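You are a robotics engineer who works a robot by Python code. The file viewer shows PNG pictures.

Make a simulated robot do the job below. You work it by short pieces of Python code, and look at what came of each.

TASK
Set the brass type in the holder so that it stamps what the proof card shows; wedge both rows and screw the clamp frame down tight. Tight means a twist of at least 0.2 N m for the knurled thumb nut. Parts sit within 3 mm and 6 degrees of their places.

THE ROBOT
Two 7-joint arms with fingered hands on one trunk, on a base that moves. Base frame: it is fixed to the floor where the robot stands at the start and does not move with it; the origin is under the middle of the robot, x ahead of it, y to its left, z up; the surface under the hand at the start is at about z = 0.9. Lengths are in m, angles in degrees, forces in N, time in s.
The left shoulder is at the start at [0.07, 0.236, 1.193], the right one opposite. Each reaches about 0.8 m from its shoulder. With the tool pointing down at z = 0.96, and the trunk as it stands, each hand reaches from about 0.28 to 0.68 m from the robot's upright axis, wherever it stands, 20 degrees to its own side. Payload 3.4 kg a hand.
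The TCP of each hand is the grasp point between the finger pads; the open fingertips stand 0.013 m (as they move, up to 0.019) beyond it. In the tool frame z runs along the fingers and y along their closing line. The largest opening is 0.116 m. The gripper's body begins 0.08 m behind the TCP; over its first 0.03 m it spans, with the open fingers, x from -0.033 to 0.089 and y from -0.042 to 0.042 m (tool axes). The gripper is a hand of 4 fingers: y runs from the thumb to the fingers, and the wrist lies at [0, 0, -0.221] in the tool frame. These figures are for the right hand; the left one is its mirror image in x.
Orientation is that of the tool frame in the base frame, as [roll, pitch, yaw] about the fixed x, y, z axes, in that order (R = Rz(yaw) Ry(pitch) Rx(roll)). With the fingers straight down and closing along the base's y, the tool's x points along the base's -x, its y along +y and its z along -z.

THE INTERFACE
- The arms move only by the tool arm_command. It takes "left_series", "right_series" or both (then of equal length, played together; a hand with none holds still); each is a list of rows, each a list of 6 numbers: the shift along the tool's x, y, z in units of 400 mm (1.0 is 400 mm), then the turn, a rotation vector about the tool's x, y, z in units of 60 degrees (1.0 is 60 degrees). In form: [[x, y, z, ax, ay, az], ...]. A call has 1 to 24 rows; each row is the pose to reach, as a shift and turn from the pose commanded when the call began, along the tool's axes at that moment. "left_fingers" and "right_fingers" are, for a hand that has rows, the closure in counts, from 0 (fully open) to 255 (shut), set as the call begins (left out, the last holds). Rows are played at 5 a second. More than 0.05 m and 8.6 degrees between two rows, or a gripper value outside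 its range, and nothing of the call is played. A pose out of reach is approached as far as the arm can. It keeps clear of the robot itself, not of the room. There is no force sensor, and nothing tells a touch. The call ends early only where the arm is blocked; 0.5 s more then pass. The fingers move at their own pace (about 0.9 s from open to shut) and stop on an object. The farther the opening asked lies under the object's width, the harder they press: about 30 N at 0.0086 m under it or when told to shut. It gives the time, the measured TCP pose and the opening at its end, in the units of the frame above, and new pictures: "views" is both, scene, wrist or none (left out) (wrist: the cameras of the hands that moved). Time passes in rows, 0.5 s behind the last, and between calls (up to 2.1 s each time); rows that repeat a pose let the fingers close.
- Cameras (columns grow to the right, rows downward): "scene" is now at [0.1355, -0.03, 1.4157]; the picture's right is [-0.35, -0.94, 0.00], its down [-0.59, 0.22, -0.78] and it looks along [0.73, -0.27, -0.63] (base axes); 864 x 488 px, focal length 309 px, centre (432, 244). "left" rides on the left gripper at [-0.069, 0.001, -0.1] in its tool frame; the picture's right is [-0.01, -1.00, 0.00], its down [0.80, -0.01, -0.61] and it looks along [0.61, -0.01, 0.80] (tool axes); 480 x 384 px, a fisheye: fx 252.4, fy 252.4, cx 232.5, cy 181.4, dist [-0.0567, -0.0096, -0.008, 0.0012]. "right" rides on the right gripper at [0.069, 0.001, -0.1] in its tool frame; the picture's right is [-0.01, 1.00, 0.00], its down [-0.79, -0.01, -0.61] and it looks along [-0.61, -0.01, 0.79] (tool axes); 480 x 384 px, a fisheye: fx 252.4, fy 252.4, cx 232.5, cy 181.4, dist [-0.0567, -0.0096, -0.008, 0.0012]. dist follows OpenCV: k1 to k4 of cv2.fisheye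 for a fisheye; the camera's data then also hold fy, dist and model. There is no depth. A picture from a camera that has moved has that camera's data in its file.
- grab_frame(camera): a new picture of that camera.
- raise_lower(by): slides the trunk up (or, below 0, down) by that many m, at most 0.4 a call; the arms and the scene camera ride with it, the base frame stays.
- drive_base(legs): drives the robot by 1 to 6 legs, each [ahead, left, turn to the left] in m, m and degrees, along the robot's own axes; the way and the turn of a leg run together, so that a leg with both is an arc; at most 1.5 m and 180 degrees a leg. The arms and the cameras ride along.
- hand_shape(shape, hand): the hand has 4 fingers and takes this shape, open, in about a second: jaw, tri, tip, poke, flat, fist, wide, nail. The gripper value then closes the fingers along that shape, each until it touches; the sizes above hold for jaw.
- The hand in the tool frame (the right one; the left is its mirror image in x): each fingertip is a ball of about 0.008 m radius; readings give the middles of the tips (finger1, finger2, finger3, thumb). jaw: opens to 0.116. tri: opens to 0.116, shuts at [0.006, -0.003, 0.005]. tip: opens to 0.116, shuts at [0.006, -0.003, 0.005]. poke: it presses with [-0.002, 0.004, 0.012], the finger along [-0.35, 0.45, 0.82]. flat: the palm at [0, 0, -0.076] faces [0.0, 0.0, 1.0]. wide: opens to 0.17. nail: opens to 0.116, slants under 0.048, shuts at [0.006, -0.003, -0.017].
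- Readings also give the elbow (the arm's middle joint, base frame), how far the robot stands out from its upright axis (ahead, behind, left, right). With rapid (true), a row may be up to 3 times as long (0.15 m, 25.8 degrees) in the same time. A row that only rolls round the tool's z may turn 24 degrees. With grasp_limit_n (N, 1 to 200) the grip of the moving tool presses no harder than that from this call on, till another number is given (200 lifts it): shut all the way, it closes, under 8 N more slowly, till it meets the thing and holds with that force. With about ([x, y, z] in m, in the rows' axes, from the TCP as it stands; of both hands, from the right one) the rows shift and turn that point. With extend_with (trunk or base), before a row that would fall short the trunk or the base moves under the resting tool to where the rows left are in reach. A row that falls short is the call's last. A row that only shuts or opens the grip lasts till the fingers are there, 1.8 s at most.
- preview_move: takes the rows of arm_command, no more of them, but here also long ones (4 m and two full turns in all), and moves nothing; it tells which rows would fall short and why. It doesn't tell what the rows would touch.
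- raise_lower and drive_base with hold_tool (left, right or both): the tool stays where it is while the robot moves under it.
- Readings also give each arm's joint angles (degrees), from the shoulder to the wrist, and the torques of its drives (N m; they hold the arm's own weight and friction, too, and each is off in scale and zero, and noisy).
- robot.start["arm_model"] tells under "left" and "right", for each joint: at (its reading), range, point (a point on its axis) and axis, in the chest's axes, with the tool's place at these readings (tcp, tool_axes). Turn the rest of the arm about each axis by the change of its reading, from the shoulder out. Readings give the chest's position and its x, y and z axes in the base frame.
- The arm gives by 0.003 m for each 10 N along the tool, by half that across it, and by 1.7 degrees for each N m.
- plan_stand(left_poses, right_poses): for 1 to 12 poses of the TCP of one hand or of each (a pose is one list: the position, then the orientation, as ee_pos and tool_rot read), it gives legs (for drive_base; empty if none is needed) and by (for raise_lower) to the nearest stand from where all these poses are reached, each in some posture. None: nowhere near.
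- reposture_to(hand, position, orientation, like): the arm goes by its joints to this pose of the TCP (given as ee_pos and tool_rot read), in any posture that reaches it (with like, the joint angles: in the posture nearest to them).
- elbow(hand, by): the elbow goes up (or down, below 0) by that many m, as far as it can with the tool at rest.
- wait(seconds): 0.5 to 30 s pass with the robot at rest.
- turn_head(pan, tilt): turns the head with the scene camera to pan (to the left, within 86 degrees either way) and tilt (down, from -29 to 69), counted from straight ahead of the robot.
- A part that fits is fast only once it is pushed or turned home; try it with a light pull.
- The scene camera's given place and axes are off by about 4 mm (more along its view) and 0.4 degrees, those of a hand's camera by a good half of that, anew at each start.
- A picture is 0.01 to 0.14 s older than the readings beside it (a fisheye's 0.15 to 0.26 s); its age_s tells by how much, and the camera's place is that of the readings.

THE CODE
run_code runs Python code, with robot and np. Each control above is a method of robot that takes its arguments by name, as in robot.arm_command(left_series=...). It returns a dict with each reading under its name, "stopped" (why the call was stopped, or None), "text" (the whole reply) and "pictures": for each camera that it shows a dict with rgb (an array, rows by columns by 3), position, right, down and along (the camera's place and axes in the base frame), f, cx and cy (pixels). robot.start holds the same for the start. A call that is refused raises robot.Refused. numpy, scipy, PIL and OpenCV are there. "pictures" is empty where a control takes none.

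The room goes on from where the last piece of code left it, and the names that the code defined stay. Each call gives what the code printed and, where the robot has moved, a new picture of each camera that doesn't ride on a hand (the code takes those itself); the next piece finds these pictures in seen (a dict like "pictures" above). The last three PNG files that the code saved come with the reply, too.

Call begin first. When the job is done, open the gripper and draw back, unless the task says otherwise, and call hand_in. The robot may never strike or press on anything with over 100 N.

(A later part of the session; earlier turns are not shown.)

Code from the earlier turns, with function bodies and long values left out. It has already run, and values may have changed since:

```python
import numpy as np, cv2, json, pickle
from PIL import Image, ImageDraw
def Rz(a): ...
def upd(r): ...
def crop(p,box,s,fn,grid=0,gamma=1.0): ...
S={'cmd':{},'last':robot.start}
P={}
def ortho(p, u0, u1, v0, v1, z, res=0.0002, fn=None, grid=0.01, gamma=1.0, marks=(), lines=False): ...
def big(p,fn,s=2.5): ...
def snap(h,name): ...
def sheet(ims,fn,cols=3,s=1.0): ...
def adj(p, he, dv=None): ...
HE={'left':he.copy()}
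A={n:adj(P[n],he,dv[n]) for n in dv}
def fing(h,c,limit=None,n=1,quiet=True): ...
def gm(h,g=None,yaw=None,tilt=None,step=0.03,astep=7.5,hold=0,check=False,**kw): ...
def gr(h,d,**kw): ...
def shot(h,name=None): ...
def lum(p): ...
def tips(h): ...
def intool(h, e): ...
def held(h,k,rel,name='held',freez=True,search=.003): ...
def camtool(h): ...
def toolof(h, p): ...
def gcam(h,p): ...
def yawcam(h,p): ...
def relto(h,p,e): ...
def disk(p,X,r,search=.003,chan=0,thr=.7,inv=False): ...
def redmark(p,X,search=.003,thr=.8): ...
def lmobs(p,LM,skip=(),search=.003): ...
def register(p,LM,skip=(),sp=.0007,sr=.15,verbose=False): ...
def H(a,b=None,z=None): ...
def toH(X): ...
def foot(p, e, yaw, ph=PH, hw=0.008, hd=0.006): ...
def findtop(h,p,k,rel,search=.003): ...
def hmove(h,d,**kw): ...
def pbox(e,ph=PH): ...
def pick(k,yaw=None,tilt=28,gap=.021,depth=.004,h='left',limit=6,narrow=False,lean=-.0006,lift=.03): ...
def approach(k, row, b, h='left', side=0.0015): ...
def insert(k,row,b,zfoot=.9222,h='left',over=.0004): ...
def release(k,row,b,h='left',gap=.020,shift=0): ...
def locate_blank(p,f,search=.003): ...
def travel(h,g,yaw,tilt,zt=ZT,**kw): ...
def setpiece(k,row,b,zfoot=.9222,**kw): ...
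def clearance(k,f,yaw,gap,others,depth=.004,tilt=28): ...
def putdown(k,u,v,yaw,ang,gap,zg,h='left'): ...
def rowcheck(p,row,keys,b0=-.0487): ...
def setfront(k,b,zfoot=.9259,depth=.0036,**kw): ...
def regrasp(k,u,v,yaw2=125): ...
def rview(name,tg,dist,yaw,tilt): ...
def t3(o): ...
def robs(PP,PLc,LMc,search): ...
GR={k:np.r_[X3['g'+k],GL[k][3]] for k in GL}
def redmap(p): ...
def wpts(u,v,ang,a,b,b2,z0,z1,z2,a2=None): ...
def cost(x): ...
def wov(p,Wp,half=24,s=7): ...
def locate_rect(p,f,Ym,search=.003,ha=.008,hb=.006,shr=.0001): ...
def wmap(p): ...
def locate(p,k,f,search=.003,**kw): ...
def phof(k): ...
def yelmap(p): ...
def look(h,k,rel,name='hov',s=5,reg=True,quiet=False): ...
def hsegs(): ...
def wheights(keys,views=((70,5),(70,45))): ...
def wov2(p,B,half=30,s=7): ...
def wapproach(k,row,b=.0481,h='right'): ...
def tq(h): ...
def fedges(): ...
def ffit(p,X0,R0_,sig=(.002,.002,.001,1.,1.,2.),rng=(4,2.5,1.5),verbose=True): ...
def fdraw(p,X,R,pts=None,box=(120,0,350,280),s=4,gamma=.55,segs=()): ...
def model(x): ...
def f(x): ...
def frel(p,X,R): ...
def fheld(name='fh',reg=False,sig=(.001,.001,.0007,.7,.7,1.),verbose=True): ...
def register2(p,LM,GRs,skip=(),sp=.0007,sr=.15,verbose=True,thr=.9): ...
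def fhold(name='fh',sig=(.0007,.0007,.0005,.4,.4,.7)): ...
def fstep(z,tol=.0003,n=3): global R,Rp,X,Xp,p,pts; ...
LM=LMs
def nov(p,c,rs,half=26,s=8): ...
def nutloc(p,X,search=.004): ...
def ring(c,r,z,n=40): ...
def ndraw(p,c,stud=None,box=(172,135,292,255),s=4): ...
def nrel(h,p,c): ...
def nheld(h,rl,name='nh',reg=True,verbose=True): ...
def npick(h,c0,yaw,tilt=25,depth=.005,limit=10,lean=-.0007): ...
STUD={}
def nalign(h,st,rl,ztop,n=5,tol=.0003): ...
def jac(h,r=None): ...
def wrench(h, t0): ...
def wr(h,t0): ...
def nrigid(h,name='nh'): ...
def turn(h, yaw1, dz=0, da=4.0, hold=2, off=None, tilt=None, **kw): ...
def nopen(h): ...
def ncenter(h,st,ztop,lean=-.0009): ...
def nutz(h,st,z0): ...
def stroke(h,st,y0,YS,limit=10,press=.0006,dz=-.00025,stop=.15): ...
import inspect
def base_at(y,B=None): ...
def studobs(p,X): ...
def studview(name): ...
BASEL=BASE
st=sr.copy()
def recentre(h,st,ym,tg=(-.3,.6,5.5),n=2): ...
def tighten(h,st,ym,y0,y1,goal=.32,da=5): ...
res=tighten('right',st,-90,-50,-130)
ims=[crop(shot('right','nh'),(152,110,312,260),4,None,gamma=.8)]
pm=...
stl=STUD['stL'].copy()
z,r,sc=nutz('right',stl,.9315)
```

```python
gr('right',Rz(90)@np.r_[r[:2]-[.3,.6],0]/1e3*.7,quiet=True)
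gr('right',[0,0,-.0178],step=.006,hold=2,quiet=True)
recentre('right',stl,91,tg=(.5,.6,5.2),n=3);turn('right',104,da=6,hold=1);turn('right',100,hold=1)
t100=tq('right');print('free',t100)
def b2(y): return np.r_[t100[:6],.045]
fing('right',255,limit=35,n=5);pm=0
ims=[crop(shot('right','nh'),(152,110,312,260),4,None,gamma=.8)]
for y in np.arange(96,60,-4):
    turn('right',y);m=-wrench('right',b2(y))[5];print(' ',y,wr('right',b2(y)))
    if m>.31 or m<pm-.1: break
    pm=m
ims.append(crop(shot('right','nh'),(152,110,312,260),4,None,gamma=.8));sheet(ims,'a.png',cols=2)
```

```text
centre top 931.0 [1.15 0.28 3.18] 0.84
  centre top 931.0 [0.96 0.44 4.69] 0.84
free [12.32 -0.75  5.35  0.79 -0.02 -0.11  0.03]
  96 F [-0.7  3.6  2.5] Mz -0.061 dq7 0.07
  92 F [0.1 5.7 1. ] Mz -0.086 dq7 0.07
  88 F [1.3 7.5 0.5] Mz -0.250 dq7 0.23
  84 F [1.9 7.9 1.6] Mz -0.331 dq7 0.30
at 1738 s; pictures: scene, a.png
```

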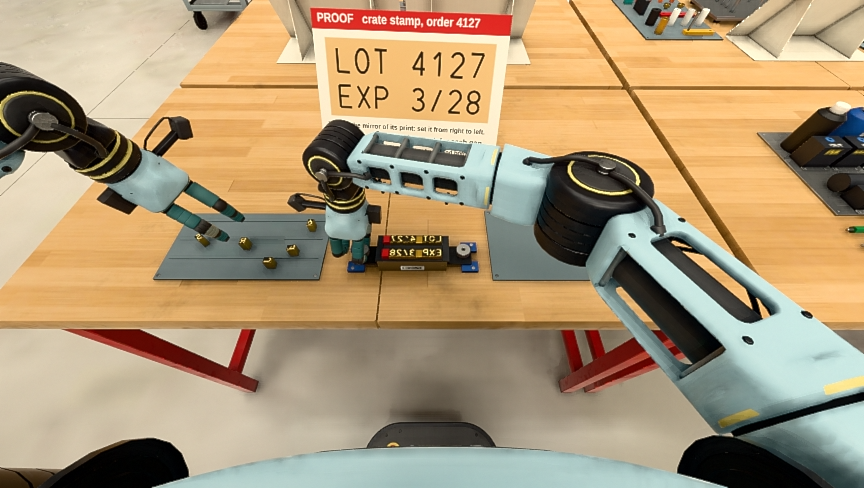

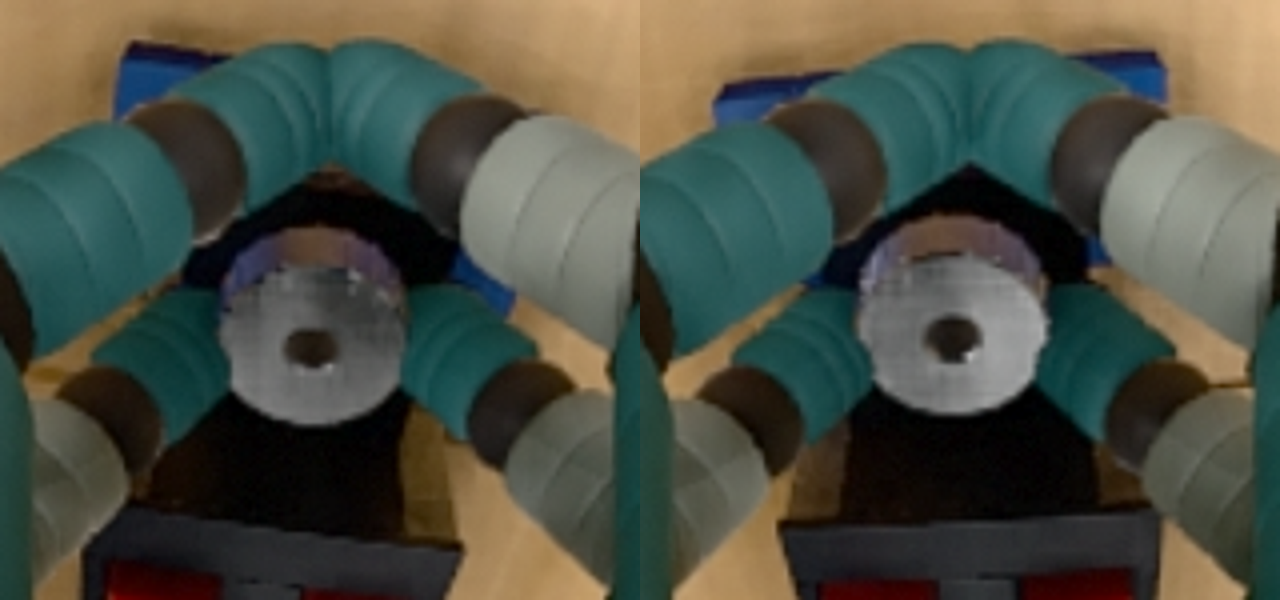

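```python
nopen('right')
gr('right',[0,0,.012],step=.004,quiet=True);gr('right',[0,0,.06],step=.015,hold=1,quiet=True)
gm('right',[.56,.06,1.0],20,15,check=True,quiet=True,fingers=0)
hc=H(0,0,.9457);print(hc)
rview('f1',hc,.20,0,33)
p=register2(adj(P['f1'] if 'P' in globals() and isinstance(P,dict) and 'f1' in P else snap('right','f1'),HE['right']),LM,GR,skip=('stL','stR'));A['f1']=p
big(p,'a.png',2.5)
im=ortho(p,hc[0]-.04,hc[0]+.04,hc[1]-.125,hc[1]+.125,.9457,res=.0002,fn='b.png',grid=0.01,gamma=.8)
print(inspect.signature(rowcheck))
```

```text
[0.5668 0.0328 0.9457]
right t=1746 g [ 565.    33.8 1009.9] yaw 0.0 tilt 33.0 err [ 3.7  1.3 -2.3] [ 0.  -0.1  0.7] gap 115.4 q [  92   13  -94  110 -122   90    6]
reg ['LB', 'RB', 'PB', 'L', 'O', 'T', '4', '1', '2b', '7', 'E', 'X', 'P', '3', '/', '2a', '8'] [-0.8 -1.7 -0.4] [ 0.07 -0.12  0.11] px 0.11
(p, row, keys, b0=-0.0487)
at 1746 s; pictures: scene, a.png, b.png
```

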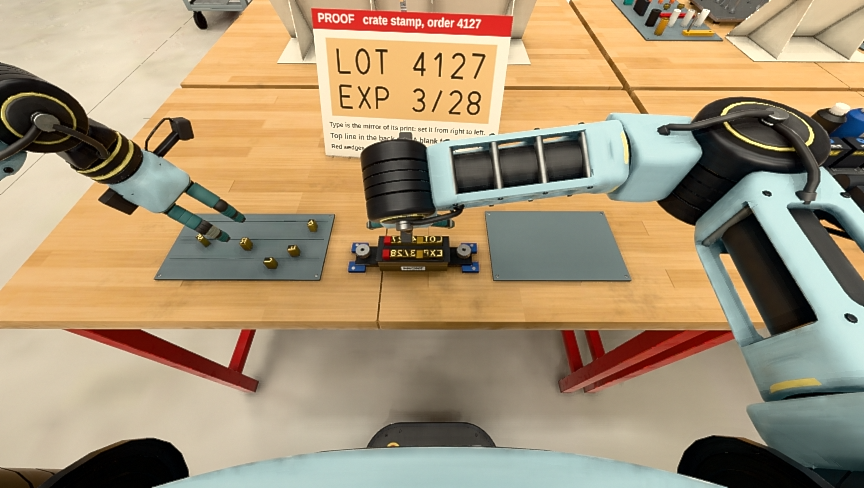

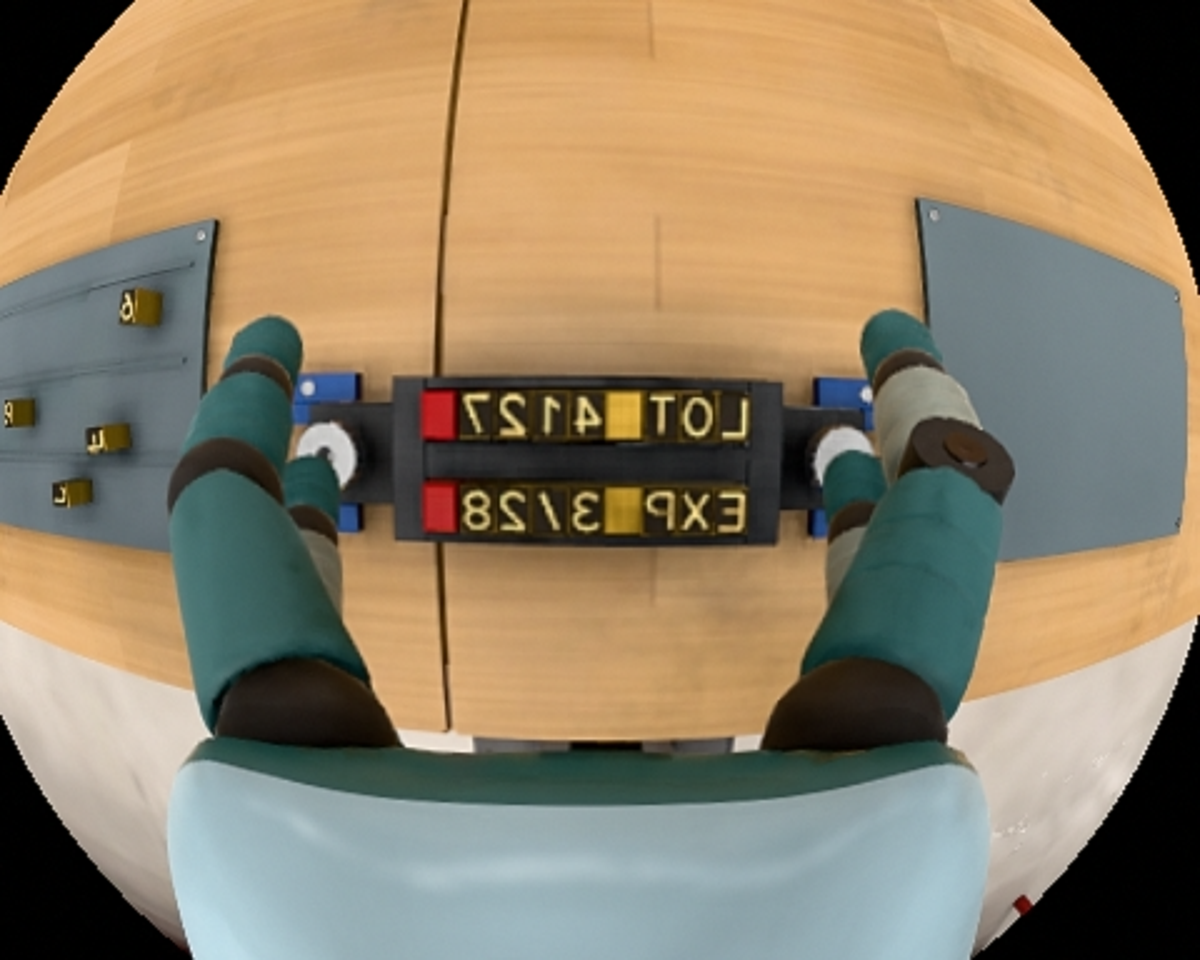

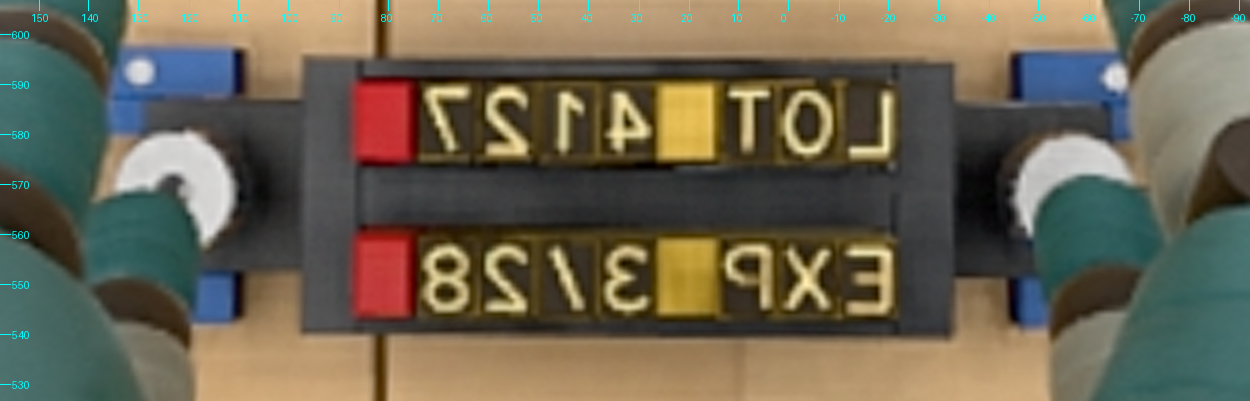

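```python
gm('right',[.58,.033,1.02],0,0,check=True,quiet=True)
rview('f2',H(0,0,.93),.24,0,-12)
p=register2(shot('right','f2'),LM,GR,skip=('stL','stR'));A['f2']=p
crop(p,(90,110,380,250),5,'a.png',gamma=.7)
Image.open('b.png').transpose(Image.FLIP_LEFT_RIGHT).save('c.png')
print(list(GR))
print({k:np.round((np.array(locate(p,k,GR[k],search=.002)[0][:2])-np.array(GR[k][:2]))*1e3,1).tolist() for k in GR if k[0] not in 'bw'})
```

```text
f2 out of reach: right hand would fall short: row 3 (row 3: the arm is stretched; short by 0.006 m and 1.0 degrees; no clear posture reaches the last pose from here; it does with the base 0.1 m ahead and 0.0 to the left; it does with the tool turned by [5.0, -14.0, -2.0] degrees about the base axes; with extend_with the robot looks for a place from which the rows are in reach)
right fingertips at the last pose, as now bent (base frame): [[0.594, -0.338, 0.993], [0.561, -0.321, 0.999], [0.619, -0.204, 0.999], [0.652, -0.22, 0.991]]
reg ['LB', 'RB', 'PB', 'TB', 'L', 'O', 'T', '4', '1', '2b', '7', 'X', 'P', '3', '/', '2a', '8'] [-0.5 -1.5  0.8] [ 0.2  -0.26 -0.04] px 0.11
['L', 'O', 'T', '4', '1', '2b', '7', 'E', 'X', 'P', '3', '/', '2a', '8']
{'L': [0.2, -0.1], 'O': [0.2, -0.0], 'T': [0.3, -0.0], '4': [0.2, 0.0], '1': [-0.0, 0.0], '2b': [0.1, 0.1], '7': [0.2, 0.1], 'E': [-0.0, -0.2], 'X': [0.1, 0.0], 'P': [-0.0, 0.1], '3': [-0.0, 0.0], '/': [-0.1, 0.0], '2a': [-0.1, 0.3], '8': [-0.2, 0.2]}
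at 1748 s; pictures: scene, a.png, c.png
```

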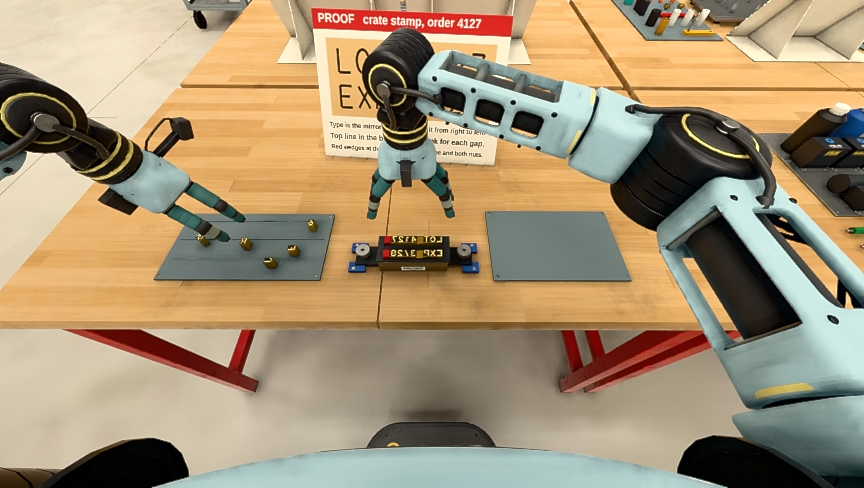

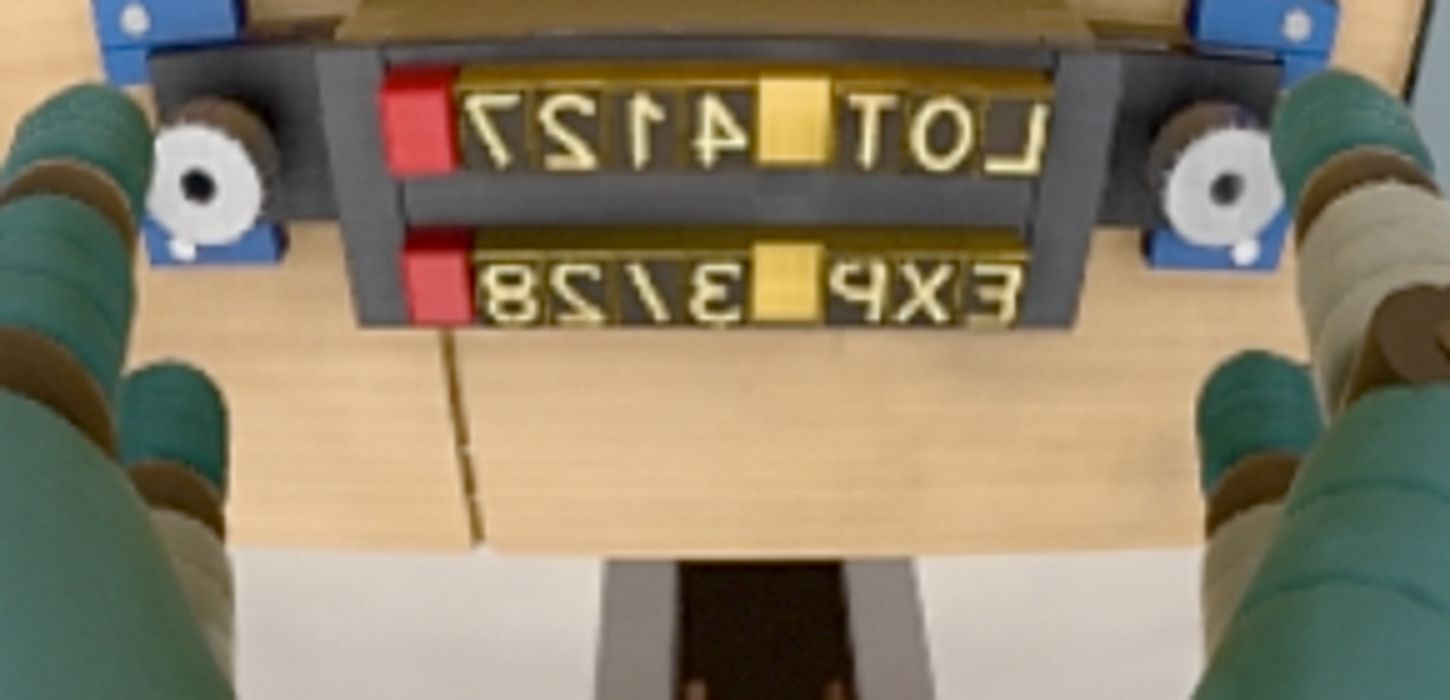

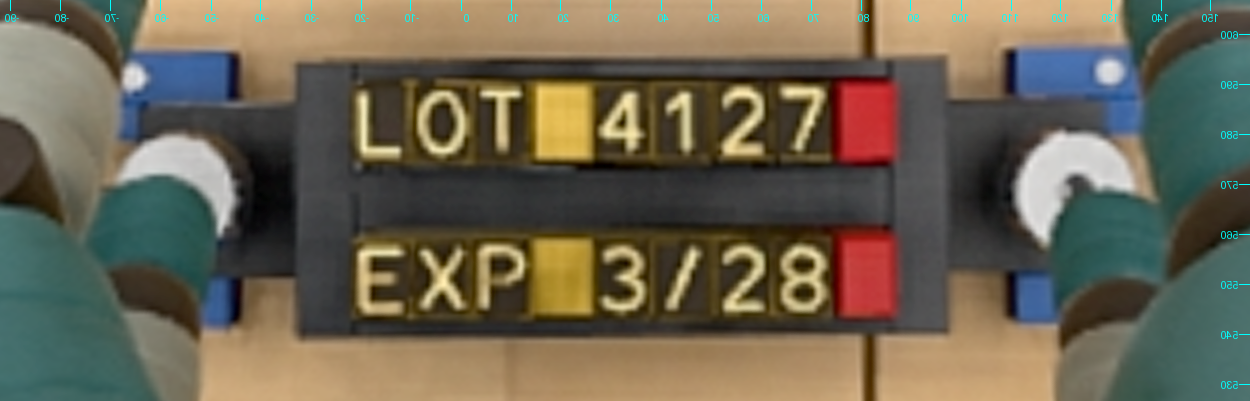

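```python
gm('right',[.50,-.27,1.06],10,20,check=True,hold=1,fingers=0)
gm('left',[.49,.38,1.08],-20,20,check=True,hold=1,fingers=0)
upd(robot.wait(seconds=1))
p=robot.grab_frame(camera='scene')['pictures']['scene']
crop(p,(140,190,520,300),4,'a.png',gamma=.85)
print(S['last']['left_finger_gap'],S['last']['right_finger_gap'])
```

```text
right t=1751 g [ 500. -270. 1060.] yaw 10.0 tilt 20.0 err [ 7.4 -1.7 -1.7] [0.1 0.1 0.6] gap 115.4 q [ 87  84 -74 137 -94  84 -48]
left t=1752 g [ 490.  380. 1080.] yaw -20.0 tilt 20.0 err [-0.   0.   0.1] [-0.1  0.1  0.2] gap 114.8 q [ 91 103 -74 129 -82  84 -83]
0.1148 0.1154
at 1754 s; pictures: scene, a.png
```

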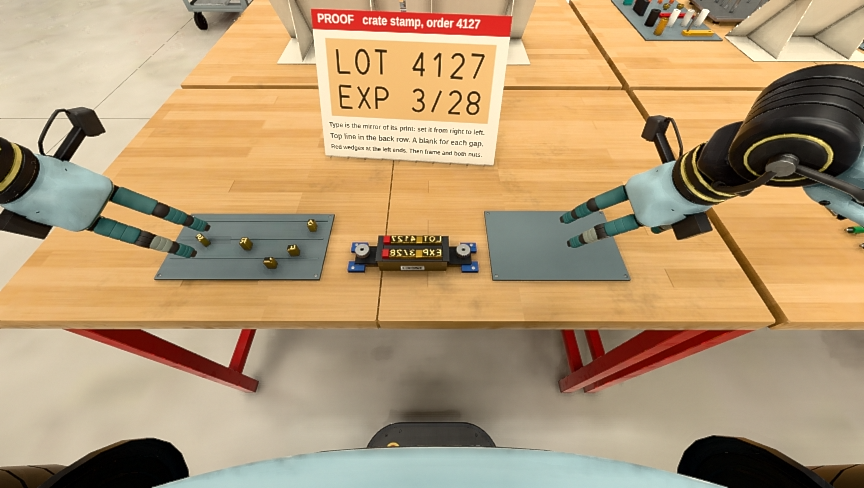

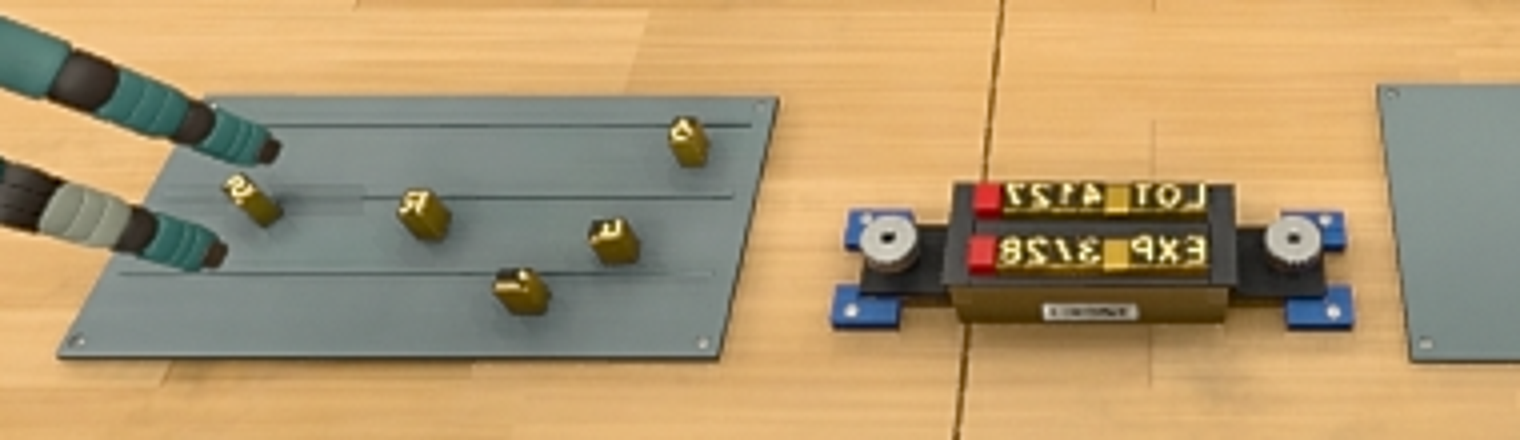

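Request:
hand_in()

```text
Handed in.
```

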